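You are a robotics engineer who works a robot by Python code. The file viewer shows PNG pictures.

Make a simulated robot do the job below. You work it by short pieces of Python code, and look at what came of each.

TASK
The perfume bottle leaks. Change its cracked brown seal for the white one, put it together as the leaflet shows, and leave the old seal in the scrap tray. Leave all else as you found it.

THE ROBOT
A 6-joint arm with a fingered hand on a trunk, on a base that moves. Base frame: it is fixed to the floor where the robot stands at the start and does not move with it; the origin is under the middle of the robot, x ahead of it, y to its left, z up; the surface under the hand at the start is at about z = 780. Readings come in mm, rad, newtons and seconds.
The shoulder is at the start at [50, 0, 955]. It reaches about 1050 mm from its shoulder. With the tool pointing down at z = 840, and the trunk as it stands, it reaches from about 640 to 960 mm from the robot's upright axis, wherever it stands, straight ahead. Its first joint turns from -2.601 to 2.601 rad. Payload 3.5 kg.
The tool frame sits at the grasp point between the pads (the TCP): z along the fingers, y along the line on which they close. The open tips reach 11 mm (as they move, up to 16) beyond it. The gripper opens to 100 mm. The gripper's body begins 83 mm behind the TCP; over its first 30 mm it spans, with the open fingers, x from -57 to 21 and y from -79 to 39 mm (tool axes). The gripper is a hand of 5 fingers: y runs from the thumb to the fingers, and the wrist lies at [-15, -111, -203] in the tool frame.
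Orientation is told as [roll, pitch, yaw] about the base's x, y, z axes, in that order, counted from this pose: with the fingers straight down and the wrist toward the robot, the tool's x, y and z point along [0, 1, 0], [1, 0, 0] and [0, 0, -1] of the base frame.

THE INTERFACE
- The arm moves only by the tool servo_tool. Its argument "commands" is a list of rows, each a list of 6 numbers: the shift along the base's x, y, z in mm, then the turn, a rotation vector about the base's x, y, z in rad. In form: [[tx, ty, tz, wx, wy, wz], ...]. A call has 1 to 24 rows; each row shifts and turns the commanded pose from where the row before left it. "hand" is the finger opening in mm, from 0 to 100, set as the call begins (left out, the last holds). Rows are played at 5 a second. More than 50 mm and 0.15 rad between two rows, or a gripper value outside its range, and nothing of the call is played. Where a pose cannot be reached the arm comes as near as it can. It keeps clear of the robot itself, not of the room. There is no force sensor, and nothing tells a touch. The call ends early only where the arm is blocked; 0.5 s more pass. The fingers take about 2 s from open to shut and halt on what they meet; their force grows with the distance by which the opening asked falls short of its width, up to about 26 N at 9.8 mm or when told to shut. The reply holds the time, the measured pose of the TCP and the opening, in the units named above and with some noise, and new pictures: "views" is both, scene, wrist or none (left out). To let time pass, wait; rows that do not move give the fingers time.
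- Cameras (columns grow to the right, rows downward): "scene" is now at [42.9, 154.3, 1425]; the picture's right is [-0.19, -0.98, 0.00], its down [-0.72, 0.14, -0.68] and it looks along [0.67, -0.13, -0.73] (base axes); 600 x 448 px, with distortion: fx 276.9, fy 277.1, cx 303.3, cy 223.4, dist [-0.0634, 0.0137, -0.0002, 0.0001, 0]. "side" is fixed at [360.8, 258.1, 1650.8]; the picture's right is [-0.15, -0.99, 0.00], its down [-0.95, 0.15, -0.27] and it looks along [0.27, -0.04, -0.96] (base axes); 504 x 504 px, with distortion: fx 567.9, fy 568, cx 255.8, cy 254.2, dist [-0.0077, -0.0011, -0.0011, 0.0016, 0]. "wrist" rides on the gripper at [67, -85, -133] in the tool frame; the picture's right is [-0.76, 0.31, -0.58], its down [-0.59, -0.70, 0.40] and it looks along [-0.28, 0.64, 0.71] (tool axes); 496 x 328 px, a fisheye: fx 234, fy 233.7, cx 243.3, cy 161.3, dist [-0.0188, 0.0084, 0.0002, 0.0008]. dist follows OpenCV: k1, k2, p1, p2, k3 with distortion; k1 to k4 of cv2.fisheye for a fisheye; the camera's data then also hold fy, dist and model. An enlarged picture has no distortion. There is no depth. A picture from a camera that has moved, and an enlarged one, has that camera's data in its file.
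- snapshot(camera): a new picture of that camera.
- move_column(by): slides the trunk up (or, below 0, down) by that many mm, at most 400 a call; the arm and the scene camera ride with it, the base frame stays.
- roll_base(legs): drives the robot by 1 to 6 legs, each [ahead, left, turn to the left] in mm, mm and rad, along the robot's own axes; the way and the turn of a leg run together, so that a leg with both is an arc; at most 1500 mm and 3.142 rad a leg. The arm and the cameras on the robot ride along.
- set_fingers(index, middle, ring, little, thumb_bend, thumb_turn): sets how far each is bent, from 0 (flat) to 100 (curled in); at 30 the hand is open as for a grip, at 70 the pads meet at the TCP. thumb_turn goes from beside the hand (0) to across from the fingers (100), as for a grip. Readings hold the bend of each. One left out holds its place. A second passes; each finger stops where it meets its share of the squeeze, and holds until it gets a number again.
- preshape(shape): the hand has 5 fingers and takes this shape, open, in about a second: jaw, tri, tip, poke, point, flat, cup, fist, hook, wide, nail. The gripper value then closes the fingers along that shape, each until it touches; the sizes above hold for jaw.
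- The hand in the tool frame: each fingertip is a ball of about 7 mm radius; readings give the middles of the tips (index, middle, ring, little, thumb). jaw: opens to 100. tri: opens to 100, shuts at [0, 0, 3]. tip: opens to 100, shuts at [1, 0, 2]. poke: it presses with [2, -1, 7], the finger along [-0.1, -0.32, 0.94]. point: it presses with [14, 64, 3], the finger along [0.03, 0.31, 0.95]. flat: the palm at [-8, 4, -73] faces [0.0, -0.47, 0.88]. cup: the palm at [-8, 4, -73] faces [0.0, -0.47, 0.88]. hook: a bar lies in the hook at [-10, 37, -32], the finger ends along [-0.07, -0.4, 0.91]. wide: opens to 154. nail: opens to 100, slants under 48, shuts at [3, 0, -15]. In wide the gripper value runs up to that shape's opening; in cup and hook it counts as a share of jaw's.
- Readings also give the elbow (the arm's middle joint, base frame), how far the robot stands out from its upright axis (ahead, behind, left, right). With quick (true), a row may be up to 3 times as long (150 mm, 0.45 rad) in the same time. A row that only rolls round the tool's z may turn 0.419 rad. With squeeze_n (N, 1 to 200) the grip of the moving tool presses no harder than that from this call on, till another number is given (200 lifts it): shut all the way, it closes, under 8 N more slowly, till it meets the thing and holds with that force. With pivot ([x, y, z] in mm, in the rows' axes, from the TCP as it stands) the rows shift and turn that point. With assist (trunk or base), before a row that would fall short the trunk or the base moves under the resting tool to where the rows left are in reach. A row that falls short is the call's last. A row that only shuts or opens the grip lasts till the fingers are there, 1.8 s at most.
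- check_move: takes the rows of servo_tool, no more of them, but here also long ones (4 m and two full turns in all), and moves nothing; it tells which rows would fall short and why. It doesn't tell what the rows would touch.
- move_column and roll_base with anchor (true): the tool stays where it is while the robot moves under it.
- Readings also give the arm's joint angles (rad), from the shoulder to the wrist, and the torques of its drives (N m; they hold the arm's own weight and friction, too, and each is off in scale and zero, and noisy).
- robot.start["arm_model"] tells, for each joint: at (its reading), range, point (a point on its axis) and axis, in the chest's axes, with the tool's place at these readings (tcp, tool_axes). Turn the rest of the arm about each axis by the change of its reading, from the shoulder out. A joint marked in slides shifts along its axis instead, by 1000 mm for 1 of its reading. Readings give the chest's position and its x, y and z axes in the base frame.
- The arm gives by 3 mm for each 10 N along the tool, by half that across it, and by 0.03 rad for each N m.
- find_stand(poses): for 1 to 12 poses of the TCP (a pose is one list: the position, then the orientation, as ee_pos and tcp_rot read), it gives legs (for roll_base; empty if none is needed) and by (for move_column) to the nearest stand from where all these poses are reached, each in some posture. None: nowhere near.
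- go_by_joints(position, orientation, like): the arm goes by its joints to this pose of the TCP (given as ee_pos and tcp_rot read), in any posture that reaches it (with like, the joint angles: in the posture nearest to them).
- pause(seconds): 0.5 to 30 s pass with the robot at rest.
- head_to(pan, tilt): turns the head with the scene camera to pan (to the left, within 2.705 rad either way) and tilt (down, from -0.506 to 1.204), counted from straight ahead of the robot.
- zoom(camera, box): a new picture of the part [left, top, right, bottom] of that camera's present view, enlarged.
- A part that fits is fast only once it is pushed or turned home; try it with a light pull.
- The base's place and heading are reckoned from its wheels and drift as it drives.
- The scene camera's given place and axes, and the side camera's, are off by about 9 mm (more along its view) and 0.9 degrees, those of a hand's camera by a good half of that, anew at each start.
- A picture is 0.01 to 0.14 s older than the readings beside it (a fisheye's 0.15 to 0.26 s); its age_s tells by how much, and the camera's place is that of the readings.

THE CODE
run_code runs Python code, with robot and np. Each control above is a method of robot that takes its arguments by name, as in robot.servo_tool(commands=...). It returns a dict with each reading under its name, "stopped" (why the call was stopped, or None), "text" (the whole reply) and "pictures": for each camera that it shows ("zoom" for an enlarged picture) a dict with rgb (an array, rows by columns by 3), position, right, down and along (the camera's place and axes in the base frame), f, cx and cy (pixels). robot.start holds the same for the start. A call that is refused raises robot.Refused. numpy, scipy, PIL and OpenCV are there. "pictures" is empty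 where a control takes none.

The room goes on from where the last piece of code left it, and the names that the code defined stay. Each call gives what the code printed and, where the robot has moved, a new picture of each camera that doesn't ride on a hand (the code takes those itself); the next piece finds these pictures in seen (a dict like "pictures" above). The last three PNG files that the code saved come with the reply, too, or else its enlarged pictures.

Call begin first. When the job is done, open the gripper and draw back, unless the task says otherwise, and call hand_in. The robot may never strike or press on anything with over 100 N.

Request:
begin()

```text
The code runs in /workdir/runs/start0.
time: 0.0
ee_pos: [743.9, 20.7, 1011.6]
tcp_rot: [0.0, 0.0, 0.001]
finger_gap: 99.8
shape: jaw
bend: [30.0, 30.0, 30.0, 30.0, 30.0, 98.0]
fingertips: [[5.4, 55.8, 0.0], [-11.1, 57.2, 3.6], [-27.8, 56.6, 0.2], [-43.1, 52.7, -21.2], [-0.2, -57.8, 3.0]]
joint angles: [-0.007, 1.995, 0.0, 0.157, -0.005, -1.349, 0.007]
joint torques: [0.61, 24.35, 0.77, 10.95, 0.15, 1.11, 0.11]
elbow: [540.0, 4.2, 1174.1]
trunk travel left (down, up): [-450.0, 260.0]
robot x, y, heading: [-1.9, 2.0, 0.004]
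stands out: [814.0, 310.0, 310.0, 310.0]
chest position: [0.1, 0.1, 954.5]
chest axes: [[1.0, 0.0, -0.0008], [0.0, 1.0, -0.0007], [0.0008, 0.0007, 1.0]]
head pan, tilt: [-0.19, 0.822]
at 0 s; pictures: scene, side
```

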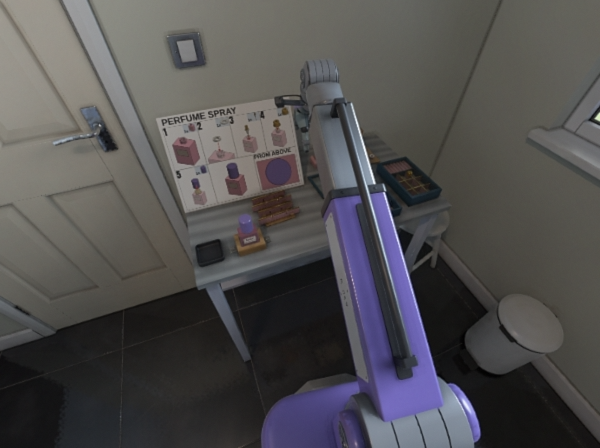

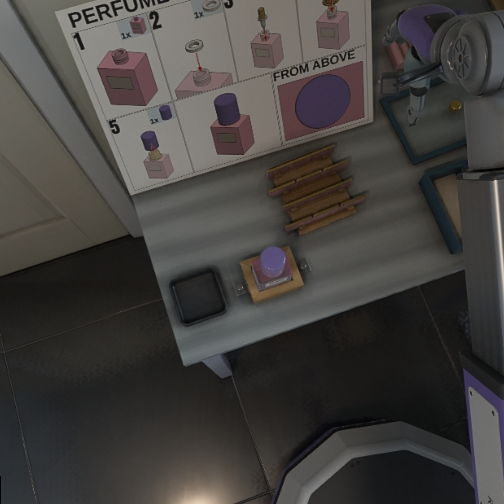

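```python
print(robot.start.keys())
print(robot.start['arm_model'])
from PIL import Image
def save(p,name):
    Image.fromarray(p['rgb']).save(name)
r=robot.zoom(camera='scene',box=[150,90,310,220]); save(r['pictures']['zoom'],'a.png'); print(r['pictures']['zoom']['rgb'].shape)
r=robot.zoom(camera='side',box=[160,130,380,340]); save(r['pictures']['zoom'],'b.png')
r=robot.snapshot(camera='wrist'); save(r['pictures']['wrist'],'c.png')
print({k:v for k,v in r['pictures']['wrist'].items() if k!='rgb'})
```

```text
dict_keys(['stopped', 'text', 'time', 'ee_pos', 'tcp_rot', 'finger_gap', 'shape', 'bend', 'fingertips', 'joint angles', 'joint torques', 'elbow', 'trunk travel left (down, up)', 'robot x, y, heading', 'stands out', 'chest position', 'chest axes', 'head pan, tilt', 'pictures', 'arm_model'])
{'at': [-0.00733, 1.99404, 0.0, 0.15778, -0.00454, -1.34844, 0.00698], 'range': [[-2.56563, 2.56563], [0.66323, 2.40855], [0.0, 0.0], [0.0, 0.33161], [-2.86234, 2.86234], [-2.00713, 2.00713], [-3.00197, 3.00197]], 'point': [[49.3, -0.6, -129.6], [49.2, -0.6, 0.4], [377.3, 1.7, 148.5], [539.3, 2.8, 221.7], [539.3, 2.8, 221.7], [630.5, 3.5, 262.8], [669.6, 3.5, 211.0]], 'axis': [[0.0008, 0.0007, -1.0], [0.0074, -1.0, -0.0007], [0.0, 0.0, 0.0], [0.9114, 0.0065, 0.4115], [0.9114, 0.0065, 0.4115], [0.0055, -1.0, 0.0035], [0.6025, 0.0005, -0.7981]], 'slides': [False, False, False, True, False, False, False], 'tcp': [741.9, 18.6, 60.0], 'tool_axes': [[0.0001, 1.0, 0.0007], [1.0, -0.0001, 0.0008], [0.0008, 0.0007, -1.0]]}
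(447, 600, 3)
{'position': array([ 659.2,   87. , 1146.2]), 'right': array([ 0.3081, -0.7559,  0.5776]), 'down': array([-0.7034, -0.5898, -0.3967]), 'along': array([ 0.6406, -0.2841, -0.7134]), 'f': 234.0, 'cx': 243.3, 'cy': 161.3, 'fy': 233.7, 'dist': array([-0.0188,  0.0084,  0.0002,  0.0008]), 'model': 'fisheye', 'age_s': 0.166}
at 0 s; pictures: a.png, b.png, c.png
```

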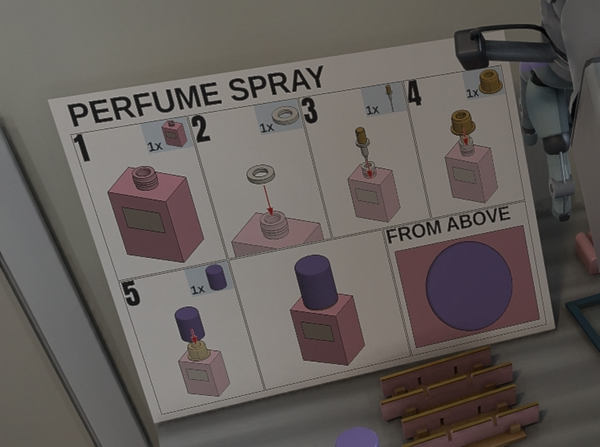

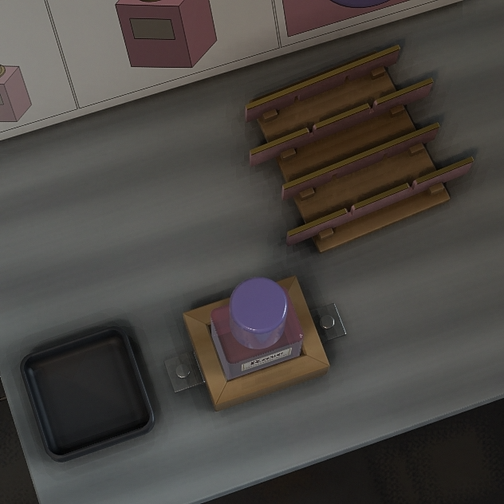

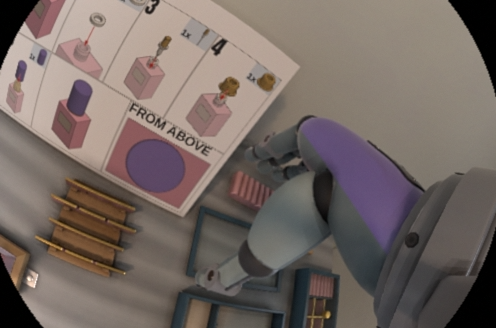

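```python
r=robot.zoom(camera='scene',box=[220,100,295,160]); save(r['pictures']['zoom'],'a.png')
r=robot.zoom(camera='side',box=[200,0,370,100]); save(r['pictures']['zoom'],'b.png')
r=robot.zoom(camera='wrist',box=[100,0,300,150]); save(r['pictures']['zoom'],'c.png')
```

```text
at 0 s; pictures: a.png, b.png, c.png
```

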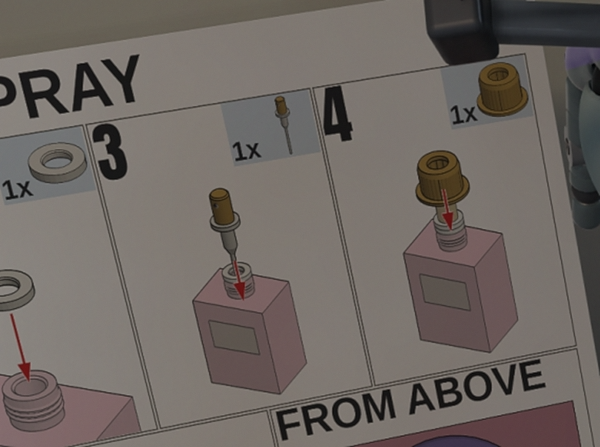

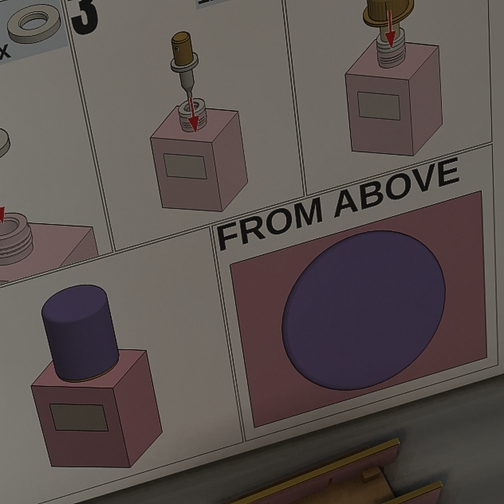

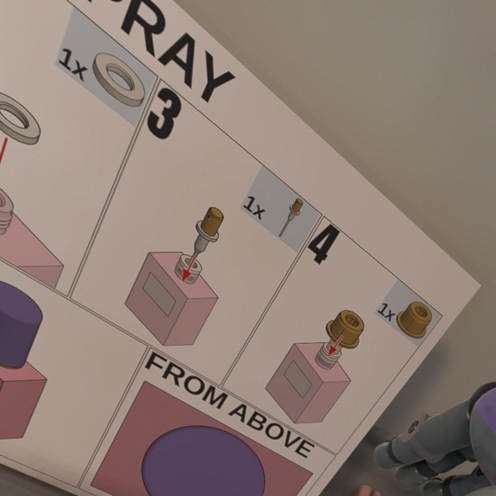

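```python
r=robot.zoom(camera='scene',box=[290,120,450,240]); save(r['pictures']['zoom'],'a.png')
r=robot.zoom(camera='side',box=[360,60,504,260]); save(r['pictures']['zoom'],'b.png')
r=robot.zoom(camera='wrist',box=[160,160,360,328]); save(r['pictures']['zoom'],'c.png')
```

```text
at 0 s; pictures: a.png, b.png, c.png
```

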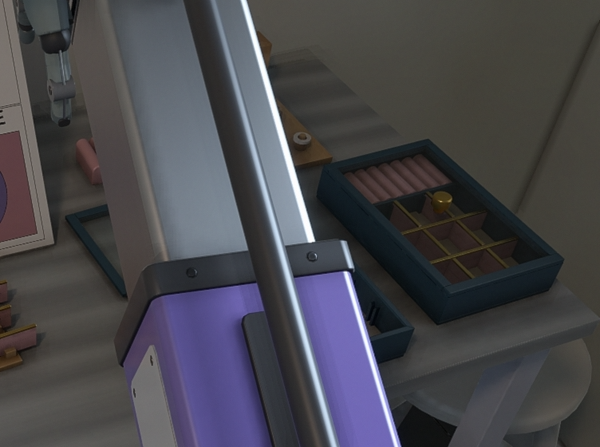

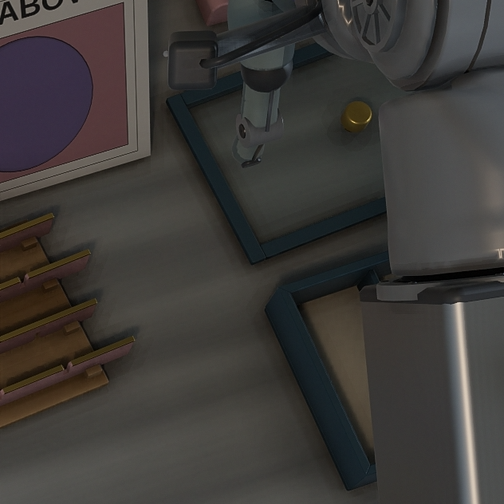

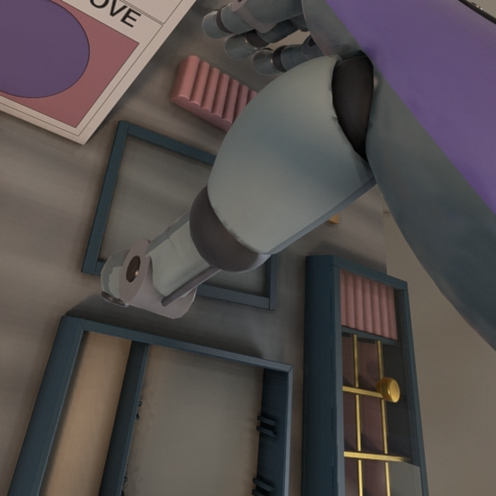

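```python
import cv2, json
from scipy.spatial.transform import Rotation as Rot
np.set_printoptions(precision=3,suppress=True,linewidth=160)
def ray(p,u,v):
    f=p['f']; fy=p.get('fy',f); K=np.array([[f,0,p['cx']],[0,fy,p['cy']],[0,0,1.]])
    pt=np.array([[[u,v]]],float)
    if p.get('model')=='fisheye':
        x,y=cv2.fisheye.undistortPoints(pt,K,np.array(p['dist'],float))[0,0]
    elif p.get('dist') is not None:
        x,y=cv2.undistortPoints(pt,K,np.array(p['dist'],float))[0,0]
    else:
        x,y=(u-p['cx'])/f,(v-p['cy'])/fy
    d=x*np.array(p['right'])+y*np.array(p['down'])+np.array(p['along'])
    return np.array(p['position'],float),d/np.linalg.norm(d)
def hit(p,u,v,z):
    o,d=ray(p,u,v); return o+d*(z-o[2])/d[2]
def proj(p,X):
    X=np.atleast_2d(np.array(X,float))-np.array(p['position'])
    c=np.stack([X@np.array(p['right']),X@np.array(p['down']),X@np.array(p['along'])],1)
    f=p['f']; fy=p.get('fy',f); K=np.array([[f,0,p['cx']],[0,fy,p['cy']],[0,0,1.]])
    if p.get('model')=='fisheye':
        return cv2.fisheye.projectPoints(c[:,None,:],np.zeros(3),np.zeros(3),K,np.array(p['dist'],float))[0][:,0]
    d=np.array(p['dist'],float) if p.get('dist') is not None else np.zeros(5)
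    return cv2.projectPoints(c[:,None,:],np.zeros(3),np.zeros(3),K,d)[0][:,0]
def tri(rs):
    A=np.zeros((3,3));b=np.zeros(3)
    for o,d in rs:
        M=np.eye(3)-np.outer(d,d);A+=M;b+=M@o
    X=np.linalg.solve(A,b)
    return X,[round(float(np.linalg.norm(np.cross(X-o,d))),2) for o,d in rs]
S0=robot.start['pictures']
print({k:{a:b for a,b in v.items() if a!='rgb'} for k,v in S0.items()})
sc,sd=S0['scene'],S0['side']
print('cap top',tri([ray(sc,245,218),ray(sd,273,259)]))
print('tray',tri([ray(sc,209,252),ray(sd,199,296)]))
print('leaflet bl',tri([ray(sc,185,212),ray(sd,133,193)]))
print('leaflet br',tri([ray(sc,304,185),ray(sd,373,122)]))
print('leaflet tl',tri([ray(sc,155,119),ray(sd,56,12)]))
print('table fl',tri([ray(sc,196,286),ray(sd,183,364)]))
print('seal', hit(sc,290+302*160/600,120+138*120/447,790))
print('table fr', hit(sc,451,205,780), hit(sc,376,133,780))
```

```text
{'scene': {'position': array([  42.9,  154.3, 1425. ]), 'right': array([-0.189, -0.982,  0.001]), 'down': array([-0.72 ,  0.138, -0.68 ]), 'along': array([ 0.668, -0.129, -0.733]), 'f': 276.9, 'cx': 303.3, 'cy': 223.4, 'fy': 277.1, 'dist': array([-0.063,  0.014, -0.   ,  0.   ,  0.   ]), 'model': 'radial', 'age_s': 0.039}, 'wrist': {'position': array([ 659.2,   87. , 1146.2]), 'right': array([ 0.308, -0.756,  0.578]), 'down': array([-0.703, -0.59 , -0.397]), 'along': array([ 0.641, -0.284, -0.713]), 'f': 234.0, 'cx': 243.3, 'cy': 161.3, 'fy': 233.7, 'dist': array([-0.019,  0.008,  0.   ,  0.001]), 'model': 'fisheye', 'age_s': 0.166}, 'side': {'position': array([ 360.8,  258.1, 1650.8]), 'right': array([-0.154, -0.988,  0.   ]), 'down': array([-0.951,  0.148, -0.271]), 'along': array([ 0.268, -0.042, -0.963]), 'f': 567.9, 'cx': 255.8, 'cy': 254.2, 'fy': 568.0, 'dist': array([-0.008, -0.001, -0.001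,  0.002,  0.   ]), 'model': 'radial', 'age_s': 0.044}}
cap top (array([554.898, 206.222, 914.773]), [1.85, 1.85])
tray (array([540.348, 319.073, 817.984]), [3.42, 3.42])
leaflet bl (array([722.485, 402.612, 811.175]), [4.17, 4.17])
leaflet br (array([787.729,   2.369, 807.422]), [6.35, 6.35])
leaflet tl (array([ 873.925,  433.731, 1052.96 ]), [3.51, 3.51])
table fl (array([446.664, 354.408, 803.469]), [1.32, 1.32])
seal [ 930.291 -294.616  790.   ]
table fr [ 619.327 -476.171  780.   ] [1126.902 -397.109  780.   ]
at 0 s; pictures: none, as the robot has not moved
```

```python
R0=np.array([[0,1,0],[1,0,0],[0,0,-1.]]).T  # columns: tool axes in base
ST={}
def upd(r):
    for k,v in r.items():
        if k not in('pictures','text'): ST[k]=v
    return r
upd(robot.start)
def Rof(rpy): return Rot.from_euler('xyz',rpy).as_matrix()@R0
def rpyof(R): return Rot.from_matrix(R@R0.T).as_euler('xyz')
def show(r=None):
    s=ST
    print('t',s['time'],'pos',s['ee_pos'],'rot',s['tcp_rot'],'gap',s['finger_gap'],'stopped',s.get('stopped'))
    print('  q',s['joint angles'],'tq',s['joint torques'],'trunk',s['trunk travel left (down, up)'])
print(robot.check_move(commands=[[-60,0,90,0,0,0],[-80,330,0,0,0,0.5]])['text'])
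```

```text
every row is in reach
fingertips at the last pose, as now bent (base frame): [[648.0, 381.0, 1104.0], [658.0, 367.0, 1100.0], [666.0, 352.0, 1104.0], [670.0, 337.0, 1125.0], [552.0, 321.0, 1101.0]]
at 0 s; pictures: scene, side
```

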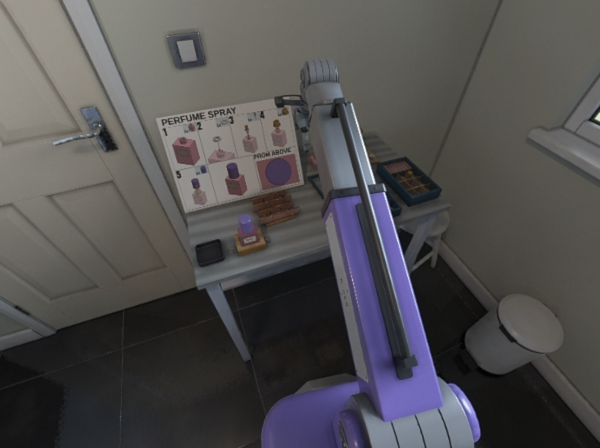

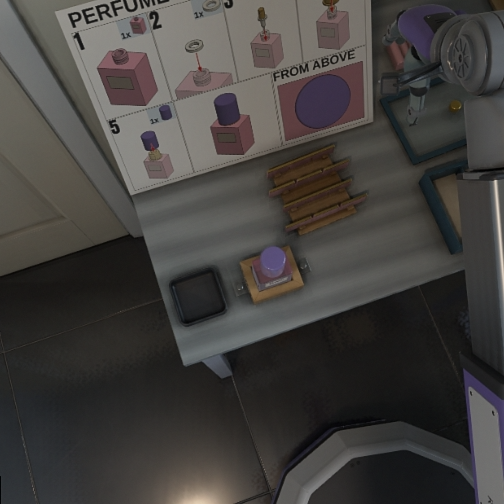

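```python
def cur():
    return np.array(ST['ee_pos'],float),Rof(ST['tcp_rot'])
def rows_for(dp,dw,step=40,astep=0.12):
    dp=np.array(dp,float);dw=np.array(dw,float)
    n=int(max(1,np.ceil(np.linalg.norm(dp)/step),np.ceil(np.linalg.norm(dw)/astep)))
    return [list(map(float,np.r_[dp/n,dw/n]))]*n
def play(rows,**kw):
    r=None
    for i in range(0,len(rows),24):
        r=upd(robot.servo_tool(commands=rows[i:i+24],**kw))
        if r['stopped']:
            print('STOPPED',r['stopped']);break
    return r
def rel(dp,dw=(0,0,0),step=40,astep=0.12,**kw):
    return play(rows_for(dp,dw,step,astep),**kw)
def goto(p=None,R=None,step=40,astep=0.12,**kw):
    p0,Rc=cur()
    dp=np.zeros(3) if p is None else np.array(p,float)-p0
    dw=np.zeros(3) if R is None else Rot.from_matrix(R@Rc.T).as_rotvec()
    return rel(dp,dw,step,astep,**kw)
r=rel([-40,0,90]); show()
r=rel([-100,330,0],[0,0,0.5]); show(); print(r['text'])
r=robot.zoom(camera='scene',box=[290,110,460,240]); save(r['pictures']['zoom'],'a.png'); Z1=r['pictures']['zoom']
r=robot.snapshot(camera='wrist'); save(r['pictures']['wrist'],'c.png'); W1=r['pictures']['wrist']
```

```text
t 1.9 pos [703.4, 19.5, 1101.9] rot [-0.002, 0.002, 0.001] gap 99.8 stopped None
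  q [-0.007, 2.147, 0.0, 0.164, -0.005, -1.501, 0.005] tq [0.49, 21.87, 0.81, 15.09, 0.13, 1.11, 0.11] trunk [-450.0, 260.0]
t 4.2 pos [601.1, 347.7, 1103.0] rot [-0.006, 0.002, 0.496] gap 99.8 stopped None
  q [-0.548, 2.152, 0.0, 0.164, -0.035, -1.506, 0.04] tq [0.75, 23.02, 0.89, 14.79, 0.2, 1.21, 0.14] trunk [-450.0, 260.0]
time: 4.2
ee_pos: [601.1, 347.7, 1103.0]
tcp_rot: [-0.006, 0.002, 0.496]
finger_gap: 99.8
shape: jaw
bend: [30.0, 30.0, 30.0, 30.0, 30.0, 98.0]
fingertips: [[5.4, 55.8, 0.0], [-11.1, 57.2, 3.6], [-27.8, 56.6, 0.2], [-43.1, 52.7, -21.2], [-0.2, -57.8, 3.0]]
joint angles: [-0.548, 2.152, 0.0, 0.164, -0.035, -1.506, 0.04]
joint torques: [0.75, 23.02, 0.89, 14.79, 0.2, 1.21, 0.14]
elbow: [437.7, 236.3, 1253.9]
joints allow a turn about the tool's z of: [1.396, -0.873]
trunk travel left (down, up): [-450.0, 260.0]
robot x, y, heading: [-1.9, 2.0, 0.004]
stands out: [678.0, 310.0, 389.0, 310.0]
chest position: [0.1, 0.9, 955.1]
chest axes: [[1.0, -0.0001, -0.0005], [0.0001, 1.0, -0.0014], [0.0005, 0.0014, 1.0]]
head pan, tilt: [-0.19, 0.822]
at 4 s; pictures: scene, side, a.png, c.png
```

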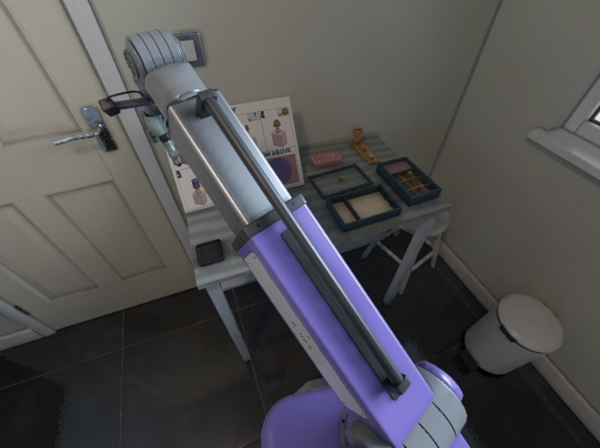

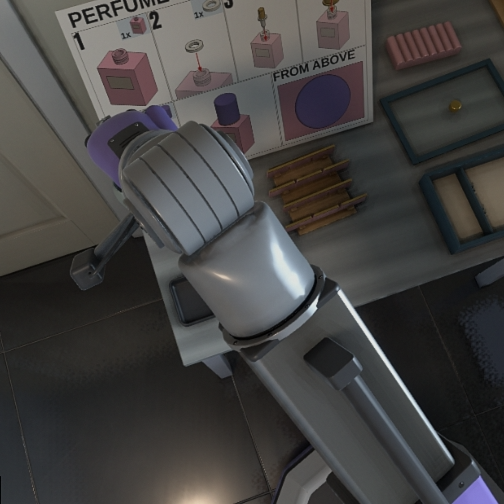

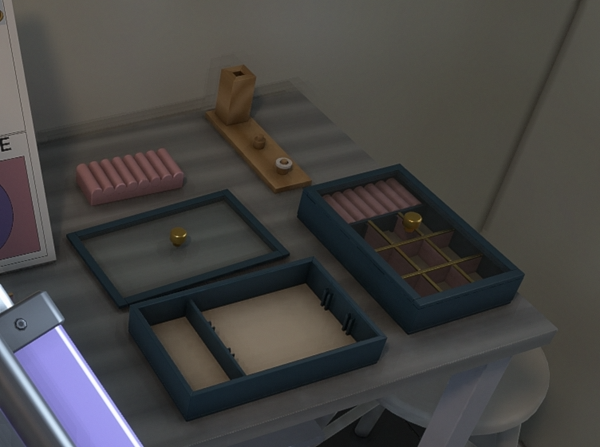

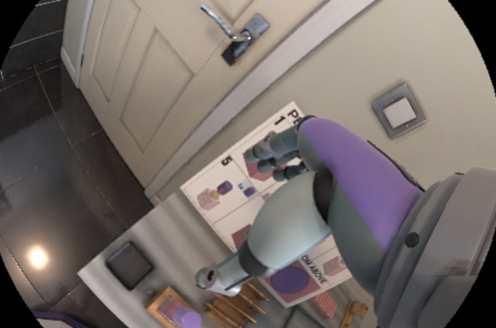

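```python
r=robot.zoom(camera='scene',box=[335,120,395,170]); save(r['pictures']['zoom'],'a.png'); Z2=r['pictures']['zoom']
r=robot.zoom(camera='wrist',box=[90,228,220,328]); save(r['pictures']['zoom'],'b.png')
```

```text
at 4 s; pictures: a.png, b.png
```

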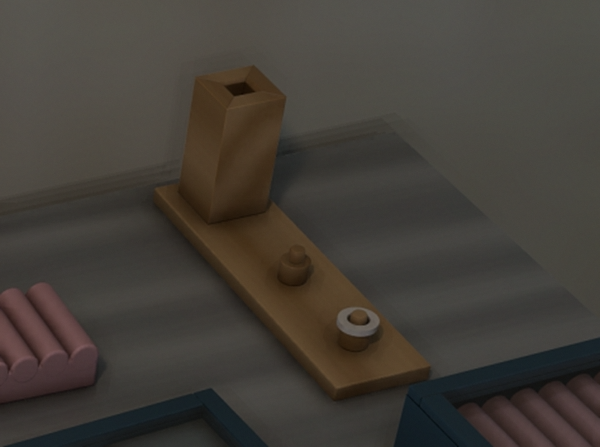

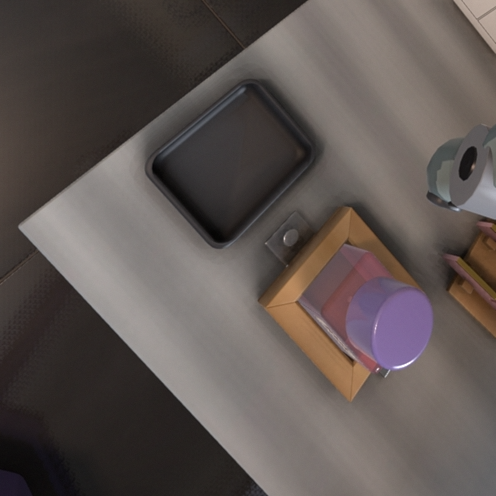

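```python
sc=seen['scene']
for n,(u,v,z) in dict(table_fl=(196,286,780),table_fr=(451,205,780),table_br=(374,133,780),leg_l=(247,361,0),leg_r=(387,305,0),bin_base=(497,372,0),bin_top=(531,323,280),bin_ped=(463,362,0),stool_leg=(364,262,0),stool_leg2=(434,267,0),wall_corner=(440,250,0),wall2=(600,420,0)).items():
    print(n,hit(sc,u,v,z))
print('seal',hit(Z2,357,322,810),'peg',hit(Z2,296,255,810),'socket',hit(Z2,240,88,870),'board corners',hit(Z2,335,390,788),hit(Z2,431,368,788),hit(Z2,154,188,788))
print('bottle',hit(S0['side'],273,259,895),hit(S0['scene'],245,218,895),'tray',hit(S0['side'],199,296,790),hit(S0['scene'],209,252,790))
r=upd(robot.head_to(pan=-0.6,tilt=1.15)); save(r['pictures']['scene'],'a.png')
```

```text
table_fl [461.152 363.771 780.   ]
table_fr [ 619.545 -476.303  780.   ]
table_br [1129.327 -388.057  780.   ]
leg_l [496.047 344.9    -0.   ]
leg_r [ 645.533 -437.109    0.   ]
bin_base [ 203.326 -831.161    0.   ]
bin_top [ 313.744 -914.994  280.   ]
bin_ped [ 281.745 -691.875    0.   ]
stool_leg [ 947.241 -406.693    0.   ]
stool_leg2 [ 825.834 -824.47     0.   ]
wall_corner [ 939.954 -930.568    0.   ]
wall2 [  -71.62  -1162.595     0.   ]
seal [ 908.791 -288.041  810.   ] peg [ 966.626 -279.681  810.   ] socket [1015.473 -259.499  870.   ] board corners [ 890.035 -274.815  788.   ] [ 898.175 -323.95   788.   ] [1071.45  -246.075  788.   ]
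bottle [560.621 202.978 895.   ] [574.039 210.062 895.   ] tray [547.54  317.778 790.   ] [562.096 330.05  790.   ]
at 5 s; pictures: scene, side, a.png
```

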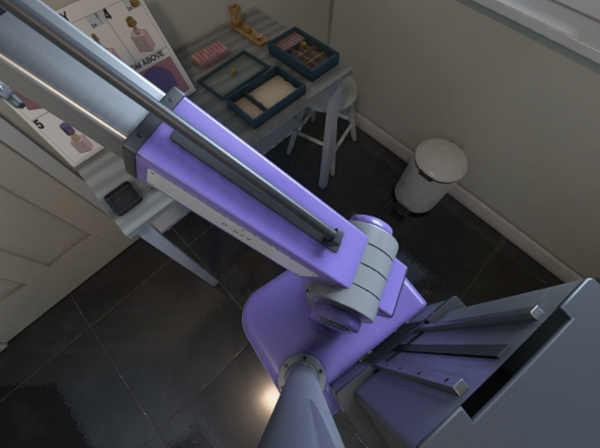

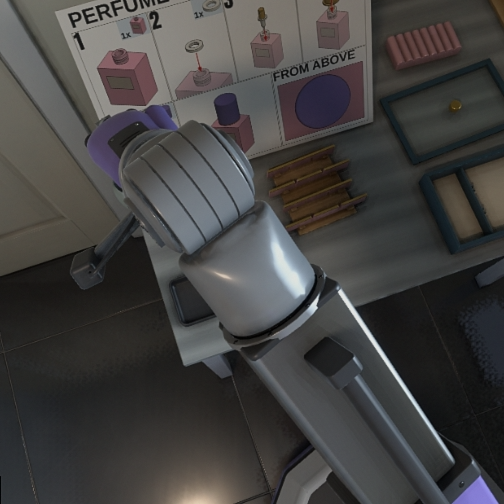

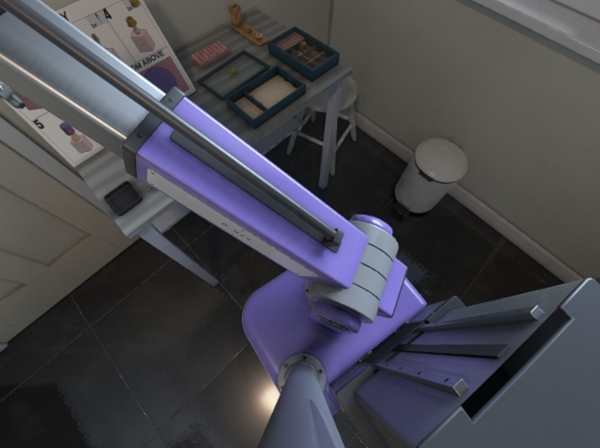

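```python
r=goto([660,-120,1110],Rof([0,0,-0.18])); show()
r=upd(robot.roll_base(legs=[[0,-260,0],[120,0,0],[0,0,0.65]])); show(); print(r['text'])
r=upd(robot.head_to(pan=-0.3,tilt=0.8))
```

```text
t 8.8 pos [659.7, -118.0, 1111.6] rot [0.004, -0.001, -0.173] gap 99.8 stopped None
  q [0.227, 2.187, 0.0, 0.147, 0.037, -1.541, -0.042] tq [0.39, 21.88, 0.79, 15.54, 0.12, 1.04, 0.15] trunk [-450.0, 260.0]
t 13.2 pos [726.6, 38.6, 1112.8] rot [0.001, 0.003, 0.469] gap 99.8 stopped None
  q [0.225, 2.185, 0.0, 0.147, 0.035, -1.541, -0.042] tq [1.03, 21.26, 0.81, 15.58, 0.28, 1.13, 0.12] trunk [-450.0, 260.0]
time: 13.2
ee_pos: [726.6, 38.6, 1112.8]
tcp_rot: [0.001, 0.003, 0.469]
finger_gap: 99.8
shape: jaw
bend: [30.0, 30.0, 30.0, 30.0, 30.0, 98.0]
fingertips: [[5.4, 55.8, 0.0], [-11.1, 57.2, 3.6], [-27.8, 56.6, 0.2], [-43.1, 52.7, -21.2], [-0.2, -57.8, 3.0]]
joint angles: [0.225, 2.185, 0.0, 0.147, 0.035, -1.541, -0.042]
joint torques: [1.03, 21.26, 0.81, 15.58, 0.28, 1.13, 0.12]
elbow: [558.7, -60.5, 1260.7]
trunk travel left (down, up): [-450.0, 260.0]
robot x, y, heading: [124.2, -262.9, 0.642]
stands out: [731.0, 332.0, 310.0, 311.0]
chest position: [125.9, -263.1, 953.5]
chest axes: [[0.8015, 0.598, -0.0006], [-0.598, 0.8015, -0.0004], [0.0002, 0.0007, 1.0]]
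head pan, tilt: [-0.6, 1.15]
at 14 s; pictures: scene, side
```

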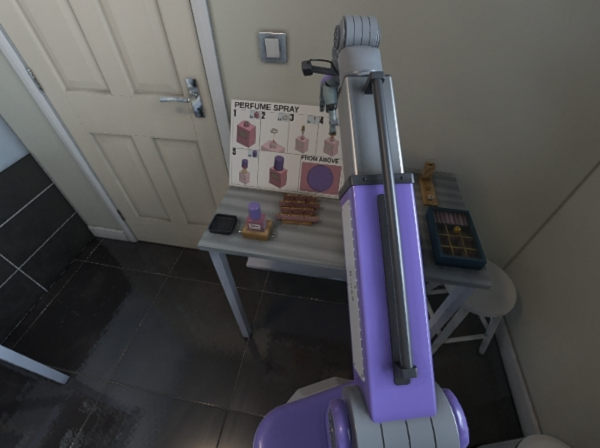

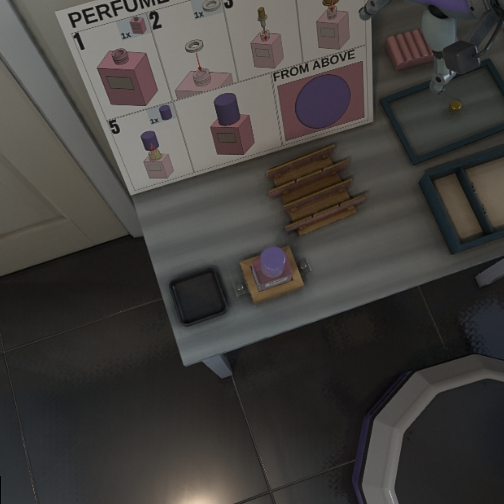

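```python
for i in range(4):
    r=robot.snapshot(camera='wrist'); p=r['pictures']['wrist']; print(r.get('ee_pos'),r.get('tcp_rot'),p['position'],p['along'],r.get('time'))
print(r.keys())
p0,Rc=cur()
tgt=np.array([575,205,1020.]); Rt=Rof([0,0,0.8])
print(robot.check_move(commands=[list(np.r_[tgt-p0,Rot.from_matrix(Rt@Rc.T).as_rotvec()])])['text'])
```

```text
None None [ 621.5   59.4 1246.5] [ 0.699  0.039 -0.714] None
None None [ 621.5   59.4 1246.5] [ 0.699  0.039 -0.714] None
None None [ 621.5   59.4 1246.5] [ 0.699  0.039 -0.714] None
None None [ 621.5   59.4 1246.5] [ 0.699  0.039 -0.714] None
dict_keys(['stopped', 'text', 'taken', 'pictures'])
every row is in reach
fingertips at the last pose, as now bent (base frame): [[609.0, 248.0, 1020.0], [622.0, 237.0, 1016.0], [634.0, 226.0, 1020.0], [642.0, 212.0, 1041.0], [534.0, 163.0, 1017.0]]
at 14 s; pictures: scene, side
```

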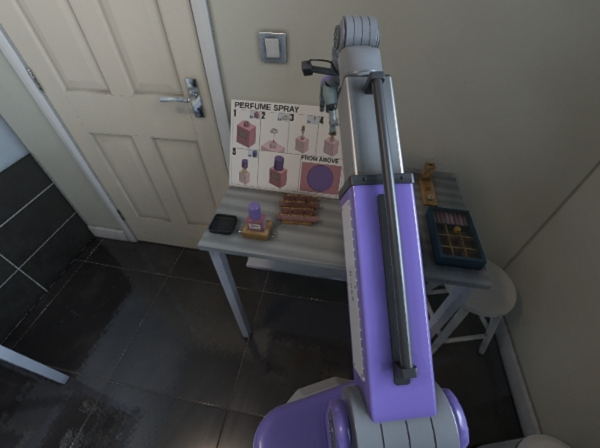

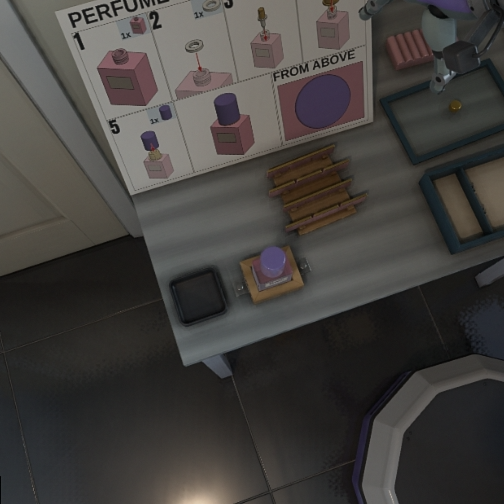

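```python
r=goto([575,205,1110],Rof([0,0,0.8])); show()
r=goto([575,205,1010]); show()
r=upd(robot.preshape(shape='tip')); print(r['fingertips'],r['bend'],r['finger_gap'])
for i in range(5):
    r=upd(robot.pause(seconds=0.5)); p=robot.snapshot(camera='wrist')['pictures']['wrist']; print(r.get('ee_pos'),r.get('tcp_rot'),p['position'],p['along'],r['joint angles'])
save(p,'a.png')
print(repr(p['along']*1000),repr(p['right']*1000))
```

```text
t 16.7 pos [575.1, 204.7, 1110.5] rot [-0.001, -0.001, 0.797] gap 99.8 stopped None
  q [-0.152, 2.206, 0.0, 0.126, 0.005, -1.559, -0.003] tq [0.78, 20.97, 0.8, 16.57, 0.26, 1.05, 0.07] trunk [-450.0, 260.0]
t 17.7 pos [575.8, 206.6, 1008.4] rot [0.001, 0.001, 0.797] gap 99.8 stopped None
  q [-0.152, 2.053, 0.0, 0.073, 0.003, -1.408, -0.003] tq [0.26, 20.3, 0.83, 13.01, 0.06, 1.21, 0.18] trunk [-450.0, 260.0]
[[1.1, 54.2, -0.5], [-9.1, -8.4, -25.9], [-24.2, -16.4, -38.4], [-36.0, -12.0, -39.9], [-0.2, -57.8, 3.0]] [30.0, 87.0, 92.0, 90.0, 29.0, 98.0] 99.9
[577.0, 206.4, 1007.9] [-0.001, -0.001, 0.797] [ 469.1  192.7 1141.7] [ 0.65   0.262 -0.713] [-0.152, 2.054, 0.0, 0.073, 0.003, -1.408, -0.003]
[577.0, 206.4, 1007.9] [-0.001, -0.001, 0.797] [ 469.1  192.7 1141.7] [ 0.65   0.262 -0.713] [-0.152, 2.054, 0.0, 0.073, 0.003, -1.408, -0.003]
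[577.0, 206.4, 1007.9] [-0.001, -0.001, 0.797] [ 469.1  192.7 1141.7] [ 0.65   0.262 -0.713] [-0.152, 2.054, 0.0, 0.073, 0.003, -1.408, -0.003]
[577.0, 206.4, 1007.9] [-0.001, -0.001, 0.797] [ 469.1  192.7 1141.7] [ 0.65   0.262 -0.713] [-0.152, 2.054, 0.0, 0.073, 0.003, -1.408, -0.003]
[577.0, 206.4, 1007.9] [-0.001, -0.001, 0.797] [ 469.1  192.7 1141.7] [ 0.65   0.262 -0.713] [-0.152, 2.054, 0.0, 0.073, 0.003, -1.408, -0.003]
array([ 650.4,  261.7, -713.1]) array([ 756.5, -308.3,  576.8])
at 21 s; pictures: scene, side, a.png
```

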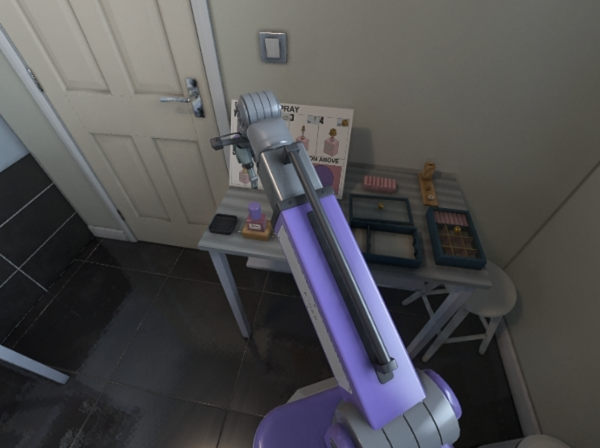

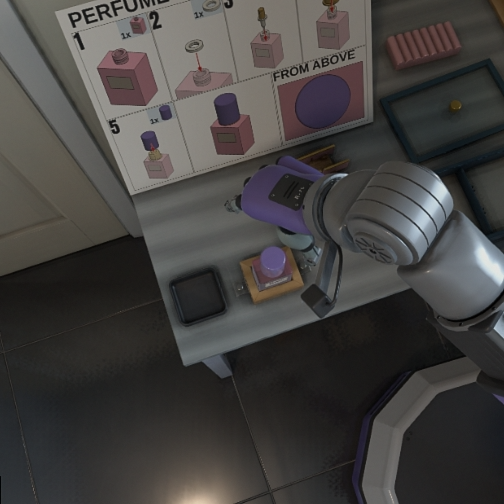

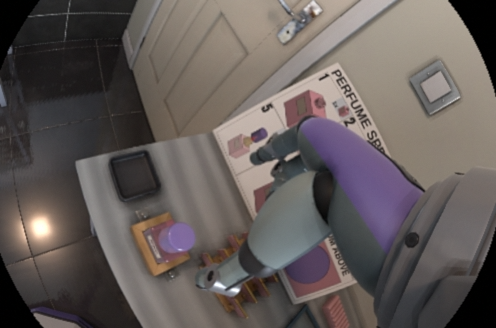

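```python
SZ={'wrist':(496,328),'scene':(600,448),'side':(504,504)}
def look(cam,X,half=None,px=None,base=None):
    if base is None: base=robot.snapshot(camera=cam)['pictures'][cam]
    X=np.array(X,float)
    if (X-base['position'])@base['along']<=0: return None
    u,v=proj(base,X)[0]
    if px is None: px=half*base['f']/np.linalg.norm(X-base['position'])
    W,H=SZ[cam]
    if not(0<u<W and 0<v<H): return None
    px=min(px,H/2-1)
    u=np.clip(u,px,W-px); v=np.clip(v,px,H-px)
    z=robot.zoom(camera=cam,box=[int(round(u-px)),int(round(v-px)),int(round(u+px)),int(round(v+px))])['pictures']['zoom']
    z['cam']=cam; z['tcp']=cur(); z['base']={k:v for k,v in base.items() if k!='rgb'}; z['q']=list(ST['joint angles'])
    return z
def mosaic(ps,name,cols=None,scale=1):
    ims=[p['rgb'] if isinstance(p,dict) else p for p in ps if p is not None]
    h=max(i.shape[0] for i in ims);w=max(i.shape[1] for i in ims)
    cols=cols or len(ims); rows=-(-len(ims)//cols)
    M=np.zeros((rows*h,cols*w,3),np.uint8)
    for k,i in enumerate(ims): M[k//cols*h:k//cols*h+i.shape[0],k%cols*w:k%cols*w+i.shape[1]]=i
    if scale!=1: M=cv2.resize(M,None,fx=scale,fy=scale,interpolation=cv2.INTER_AREA if scale<1 else cv2.INTER_CUBIC)
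    Image.fromarray(M).save(name)
import time
t=time.time()
z=look('wrist',[565,205,850],half=75); print(time.time()-t); print({k:v for k,v in z.items() if k!='rgb'})
z2=look('side',[565,205,850],half=65)
z3=look('scene',[565,205,850],px=45)
mosaic([z,z2,z3],'a.png')
```

```text
3.098693609237671
{'position': array([ 469.1,  192.7, 1141.7]), 'right': array([ 0.756, -0.308,  0.577]), 'down': array([-0.069, -0.915, -0.398]), 'along': array([ 0.65 ,  0.262, -0.713]), 'f': 737.0, 'cx': 563.3, 'cy': -66.1, 'age_s': 0.186, 'cam': 'wrist', 'tcp': (array([ 577. ,  206.4, 1007.9]), array([[-0.715,  0.699,  0.001],
       [ 0.699,  0.715,  0.   ],
       [-0.001,  0.001, -1.   ]])), 'base': {'position': array([ 469.1,  192.7, 1141.7]), 'right': array([ 0.756, -0.308,  0.577]), 'down': array([-0.069, -0.915, -0.398]), 'along': array([ 0.65 ,  0.262, -0.713]), 'f': 234.0, 'cx': 243.3, 'cy': 161.3, 'fy': 233.7, 'dist': array([-0.019,  0.008,  0.   ,  0.001]), 'model': 'fisheye', 'age_s': 0.186}, 'q': [-0.152, 2.054, 0.0, 0.073, 0.003, -1.408, -0.003]}
at 21 s; pictures: a.png
```

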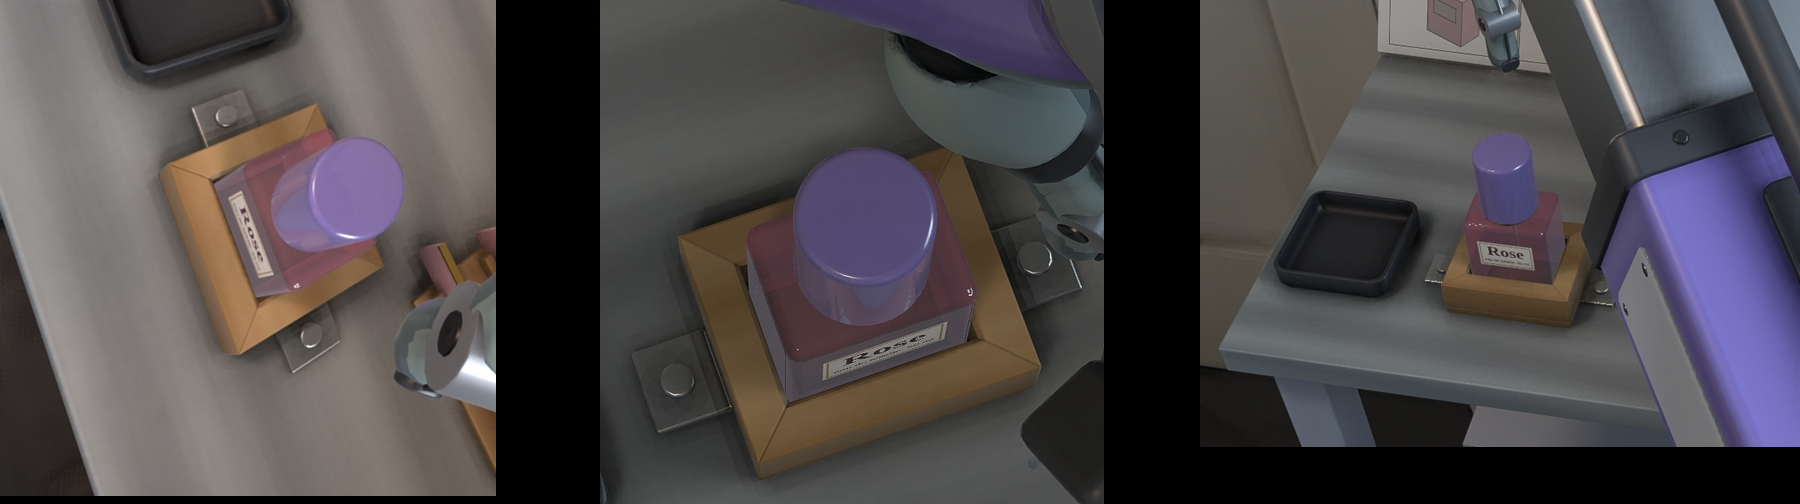

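```python
import datetime; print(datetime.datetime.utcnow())
CAL=[]
def grab(tag):
    upd(robot.pause(seconds=0.5))
    b=robot.snapshot(camera='wrist')['pictures']['wrist']
    out=dict(tag=tag,base=b,tcp=cur(),z=[])
    for X,h in [([565,205,830],75),([790,330,900],110),([820,130,900],110)]:
        z=look('wrist',X,half=h,base=b)
        out['z'].append(z)
    CAL.append(out); return out
grab(0)
poses=[([575,205,960],[0,0,0.8]),([600,130,1000],[0,0,0.3]),([640,60,1040],[0,0,0.9]),([560,170,990],[0,0,1.4]),([500,250,980],[0,0,0.5])]
for k,(p,e) in enumerate(poses):
    p0,Rc=cur(); 
    c=robot.check_move(commands=[list(np.r_[np.array(p)-p0,Rot.from_matrix(Rof(e)@Rc.T).as_rotvec()])])
    if 'every row is in reach' not in c['text']: print(k,c['text']); continue
    goto(p,Rof(e)); show(); grab(k+1)
mosaic([c['base'] for c in CAL],'a.png',cols=3)
mosaic([z if z is not None else np.zeros((10,10,3),np.uint8) for c in CAL for z in c['z']],'b.png',cols=6,scale=0.6)
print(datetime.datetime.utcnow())
```

```text
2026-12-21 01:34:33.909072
t 22.4 pos [575.5, 203.3, 956.8] rot [0.001, 0.001, 0.797] gap 99.9 stopped None
  q [-0.15, 1.972, 0.0, 0.049, 0.005, -1.326, -0.005] tq [0.47, 20.89, 0.76, 10.88, 0.08, 1.12, 0.16] trunk [-450.0, 260.0]
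t 24.4 pos [595.0, 130.6, 1003.2] rot [0.004, 0.0, 0.304] gap 99.9 stopped None
  q [-0.122, 2.075, 0.0, 0.04, -0.267, -1.484, 0.403] tq [0.22, 18.46, 0.83, 13.45, -0.34, 0.89, 0.06] trunk [-450.0, 260.0]
t 26.9 pos [642.9, 60.0, 1040.2] rot [0.004, -0.002, 0.897] gap 99.9 stopped None
  q [0.204, 2.129, 0.0, 0.065, 0.274, -1.534, -0.386] tq [0.38, 18.68, 0.82, 14.66, 0.44, 1.05, 0.17] trunk [-450.0, 260.0]
t 29.0 pos [557.8, 170.2, 989.3] rot [-0.001, 0.006, 1.402] gap 99.9 stopped None
  q [-0.003, 2.026, 0.0, 0.061, 0.421, -1.534, -0.665] tq [0.68, 19.49, 0.88, 11.94, 0.7, 0.89, 0.11] trunk [-450.0, 260.0]
t 31.8 pos [500.4, 249.6, 978.7] rot [-0.002, 0.0, 0.498] gap 99.9 stopped None
  q [-0.4, 2.012, 0.0, 0.054, -0.319, -1.445, 0.49] tq [0.54, 20.81, 0.78, 11.4, -0.21, 0.84, 0.06] trunk [-450.0, 260.0]
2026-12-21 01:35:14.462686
at 32 s; pictures: scene, side, a.png, b.png
```

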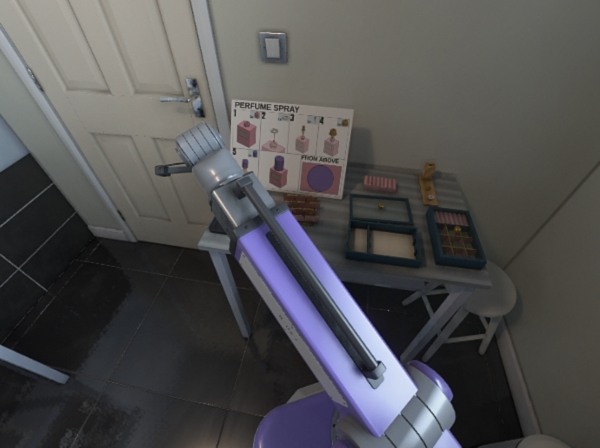

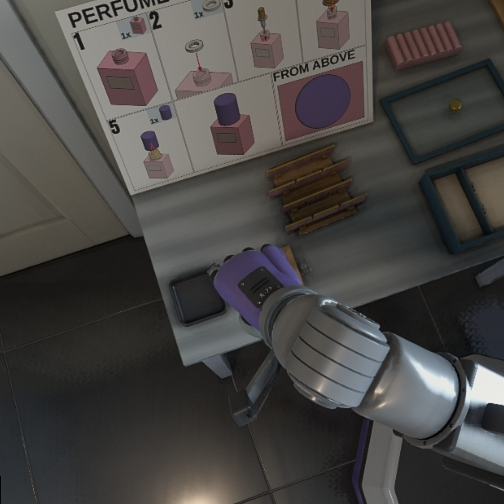

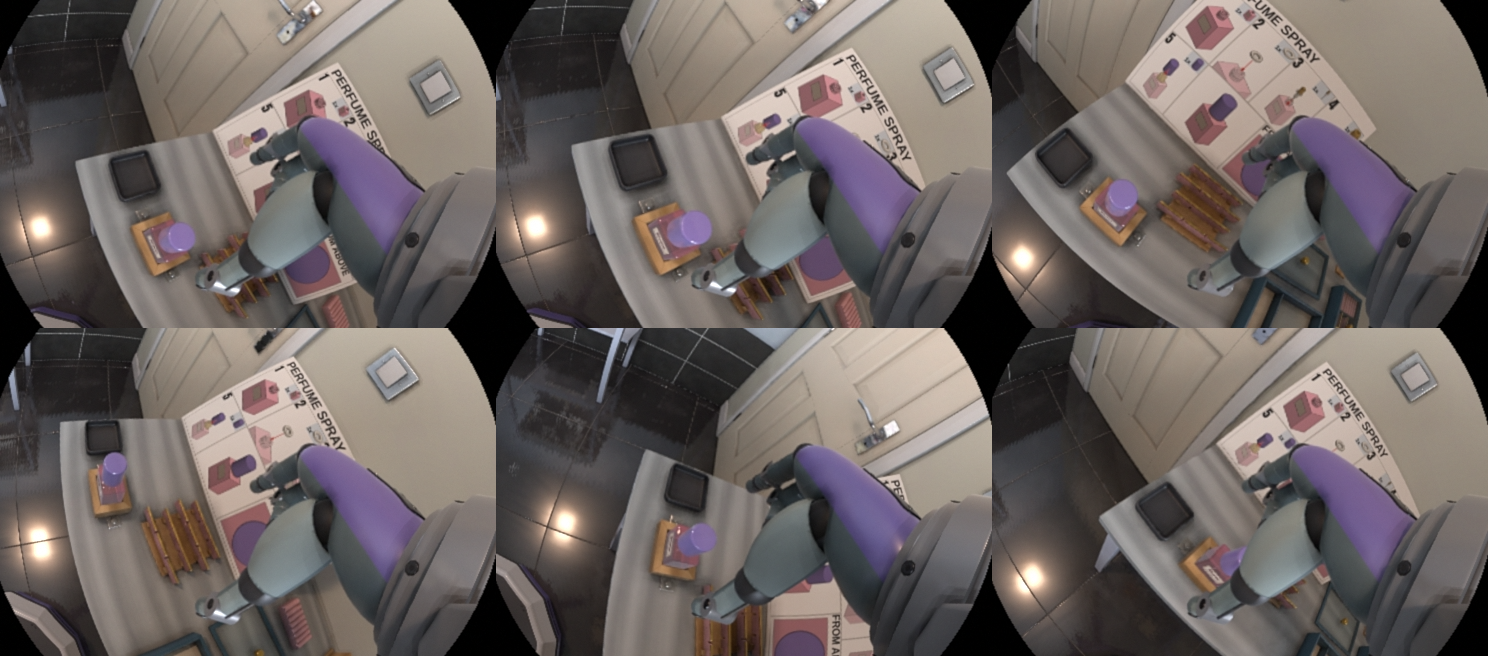

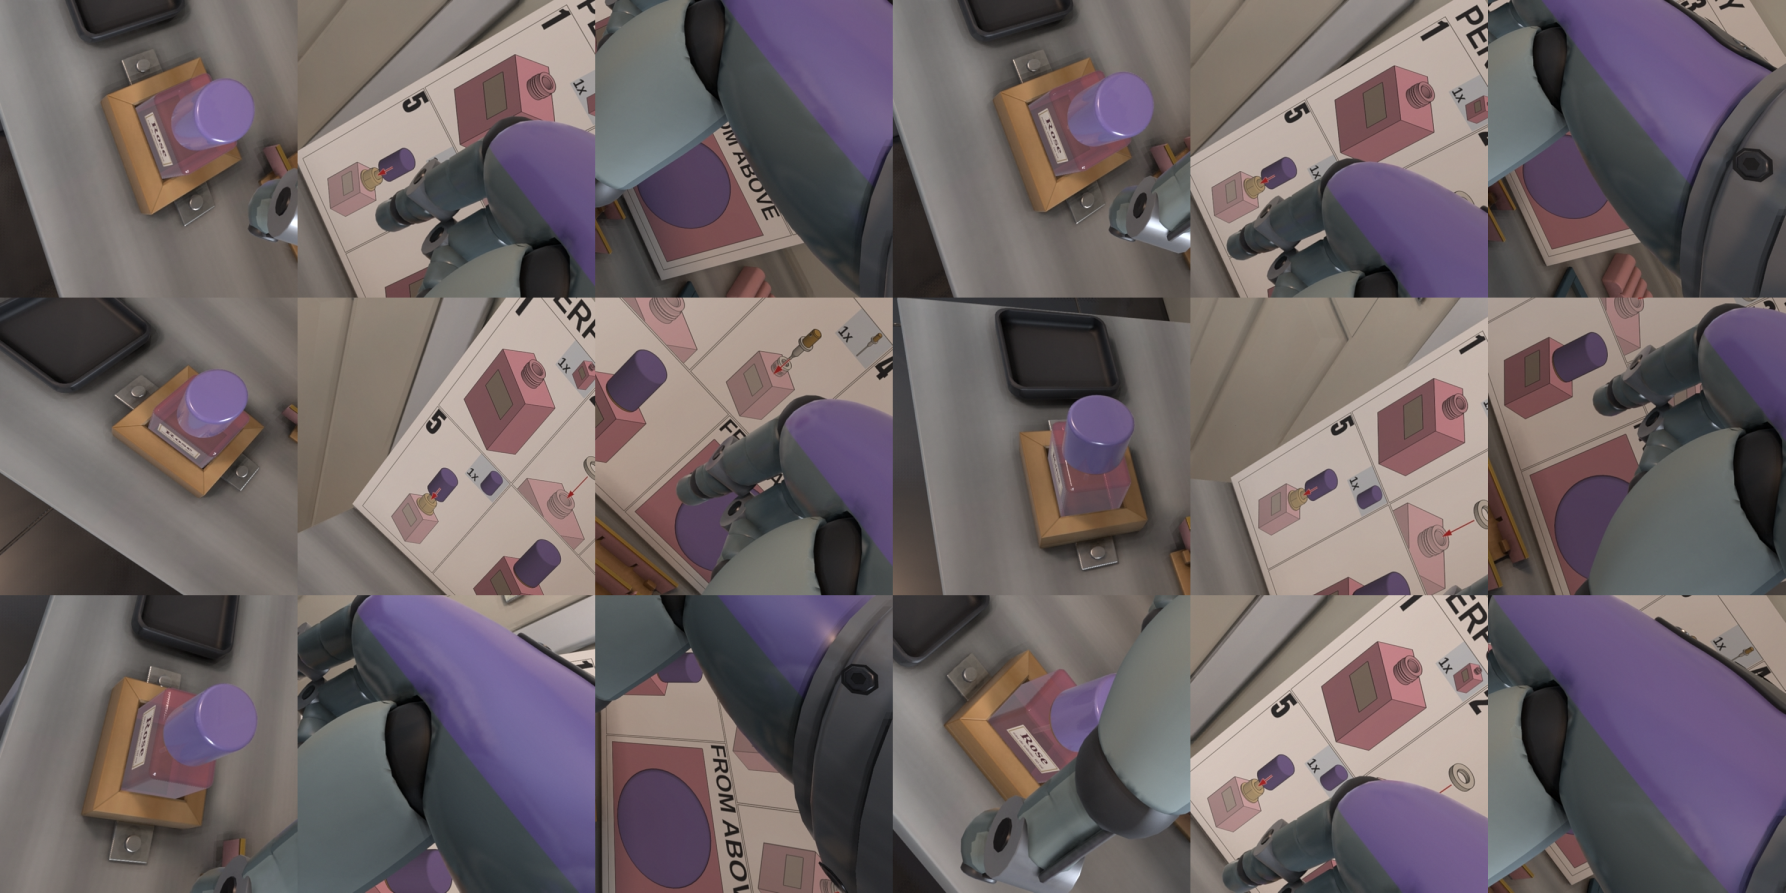

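```python
def reach(p,R):
    p0,Rc=cur()
    c=robot.check_move(commands=[list(np.r_[np.array(p)-p0,Rot.from_matrix(R@Rc.T).as_rotvec()])])
    return 'every row is in reach' in c['text'],c['text']
def Ryaw(y,pitch=0,roll=0):
    # yaw about z, then tilt about own forward (roll) / left (pitch) axes
    return Rot.from_euler('xyz',[roll,pitch,y]).as_matrix()@R0
poses=[([590,120,1010],Ryaw(0.5,-0.45,0)),([600,100,1010],Ryaw(0.5,0,0.4)),([640,120,1020],Ryaw(0.5,0,-0.4)),([650,130,1020],Ryaw(0.4,0.3,0)),([700,60,1030],Ryaw(0.1,-0.3,0.2))]
for k,(p,R) in enumerate(poses):
    ok,t=reach(p,R)
    if not ok: print(k,t); continue
    goto(p,R); show(); grab(k+6); print('   after pause',ST['ee_pos'])
mosaic([c['base'] for c in CAL[6:]],'a.png',cols=3)
mosaic([z if z is not None else np.zeros((10,10,3),np.uint8) for c in CAL[6:] for z in c['z']],'b.png',cols=6,scale=0.6)
```

```text
0 would fall short: row 1 (row 1: joint 3 at its end (1 is at the shoulder); short by 100.0 mm and 0.279 rad; the last pose is in reach with the trunk moved by -150.0 mm; with assist the robot looks for a place from which the rows are in reach)
fingertips at the last pose, as now bent (base frame): [[633.0, 144.0, 1035.0], [573.0, 99.0, 1035.0], [573.0, 82.0, 1040.0], [575.0, 73.0, 1048.0], [546.0, 95.0, 983.0]]
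t 33.7 pos [602.0, 100.0, 1010.2] rot [0.401, 0.001, 0.5] gap 99.9 stopped None
  q [0.164, 2.075, 0.0, 0.012, 0.337, -1.403, 0.173] tq [0.85, 19.01, 0.85, 13.29, 0.6, 1.16, 0.11] trunk [-450.0, 260.0]
   after pause [602.0, 100.4, 1009.8]
t 36.0 pos [636.6, 120.0, 1020.9] rot [-0.4, 0.004, 0.492] gap 99.9 stopped None
  q [-0.166, 2.054, 0.0, 0.079, -0.499, -1.494, 0.072] tq [0.31, 20.36, 0.91, 12.82, -0.57, 0.96, 0.1] trunk [-450.0, 260.0]
   after pause [636.7, 120.1, 1021.0]
t 38.0 pos [649.9, 129.7, 1019.8] rot [0.0, 0.297, 0.399] gap 99.9 stopped None
  q [0.005, 2.056, 0.0, 0.148, -0.08, -1.714, 0.211] tq [0.33, 23.25, 0.77, 12.6, -0.07, 0.76, 0.12] trunk [-450.0, 260.0]
   after pause [651.1, 128.9, 1021.2]
t 40.4 pos [699.8, 60.2, 1029.4] rot [0.202, -0.297, 0.098] gap 99.9 stopped None
  q [0.108, 2.054, 0.0, 0.012, -0.215, -1.114, 0.471] tq [0.36, 19.2, 0.83, 12.6, -0.25, 1.26, 0.16] trunk [-450.0, 260.0]
   after pause [699.6, 60.3, 1029.5]
at 41 s; pictures: scene, side, a.png, b.png
```

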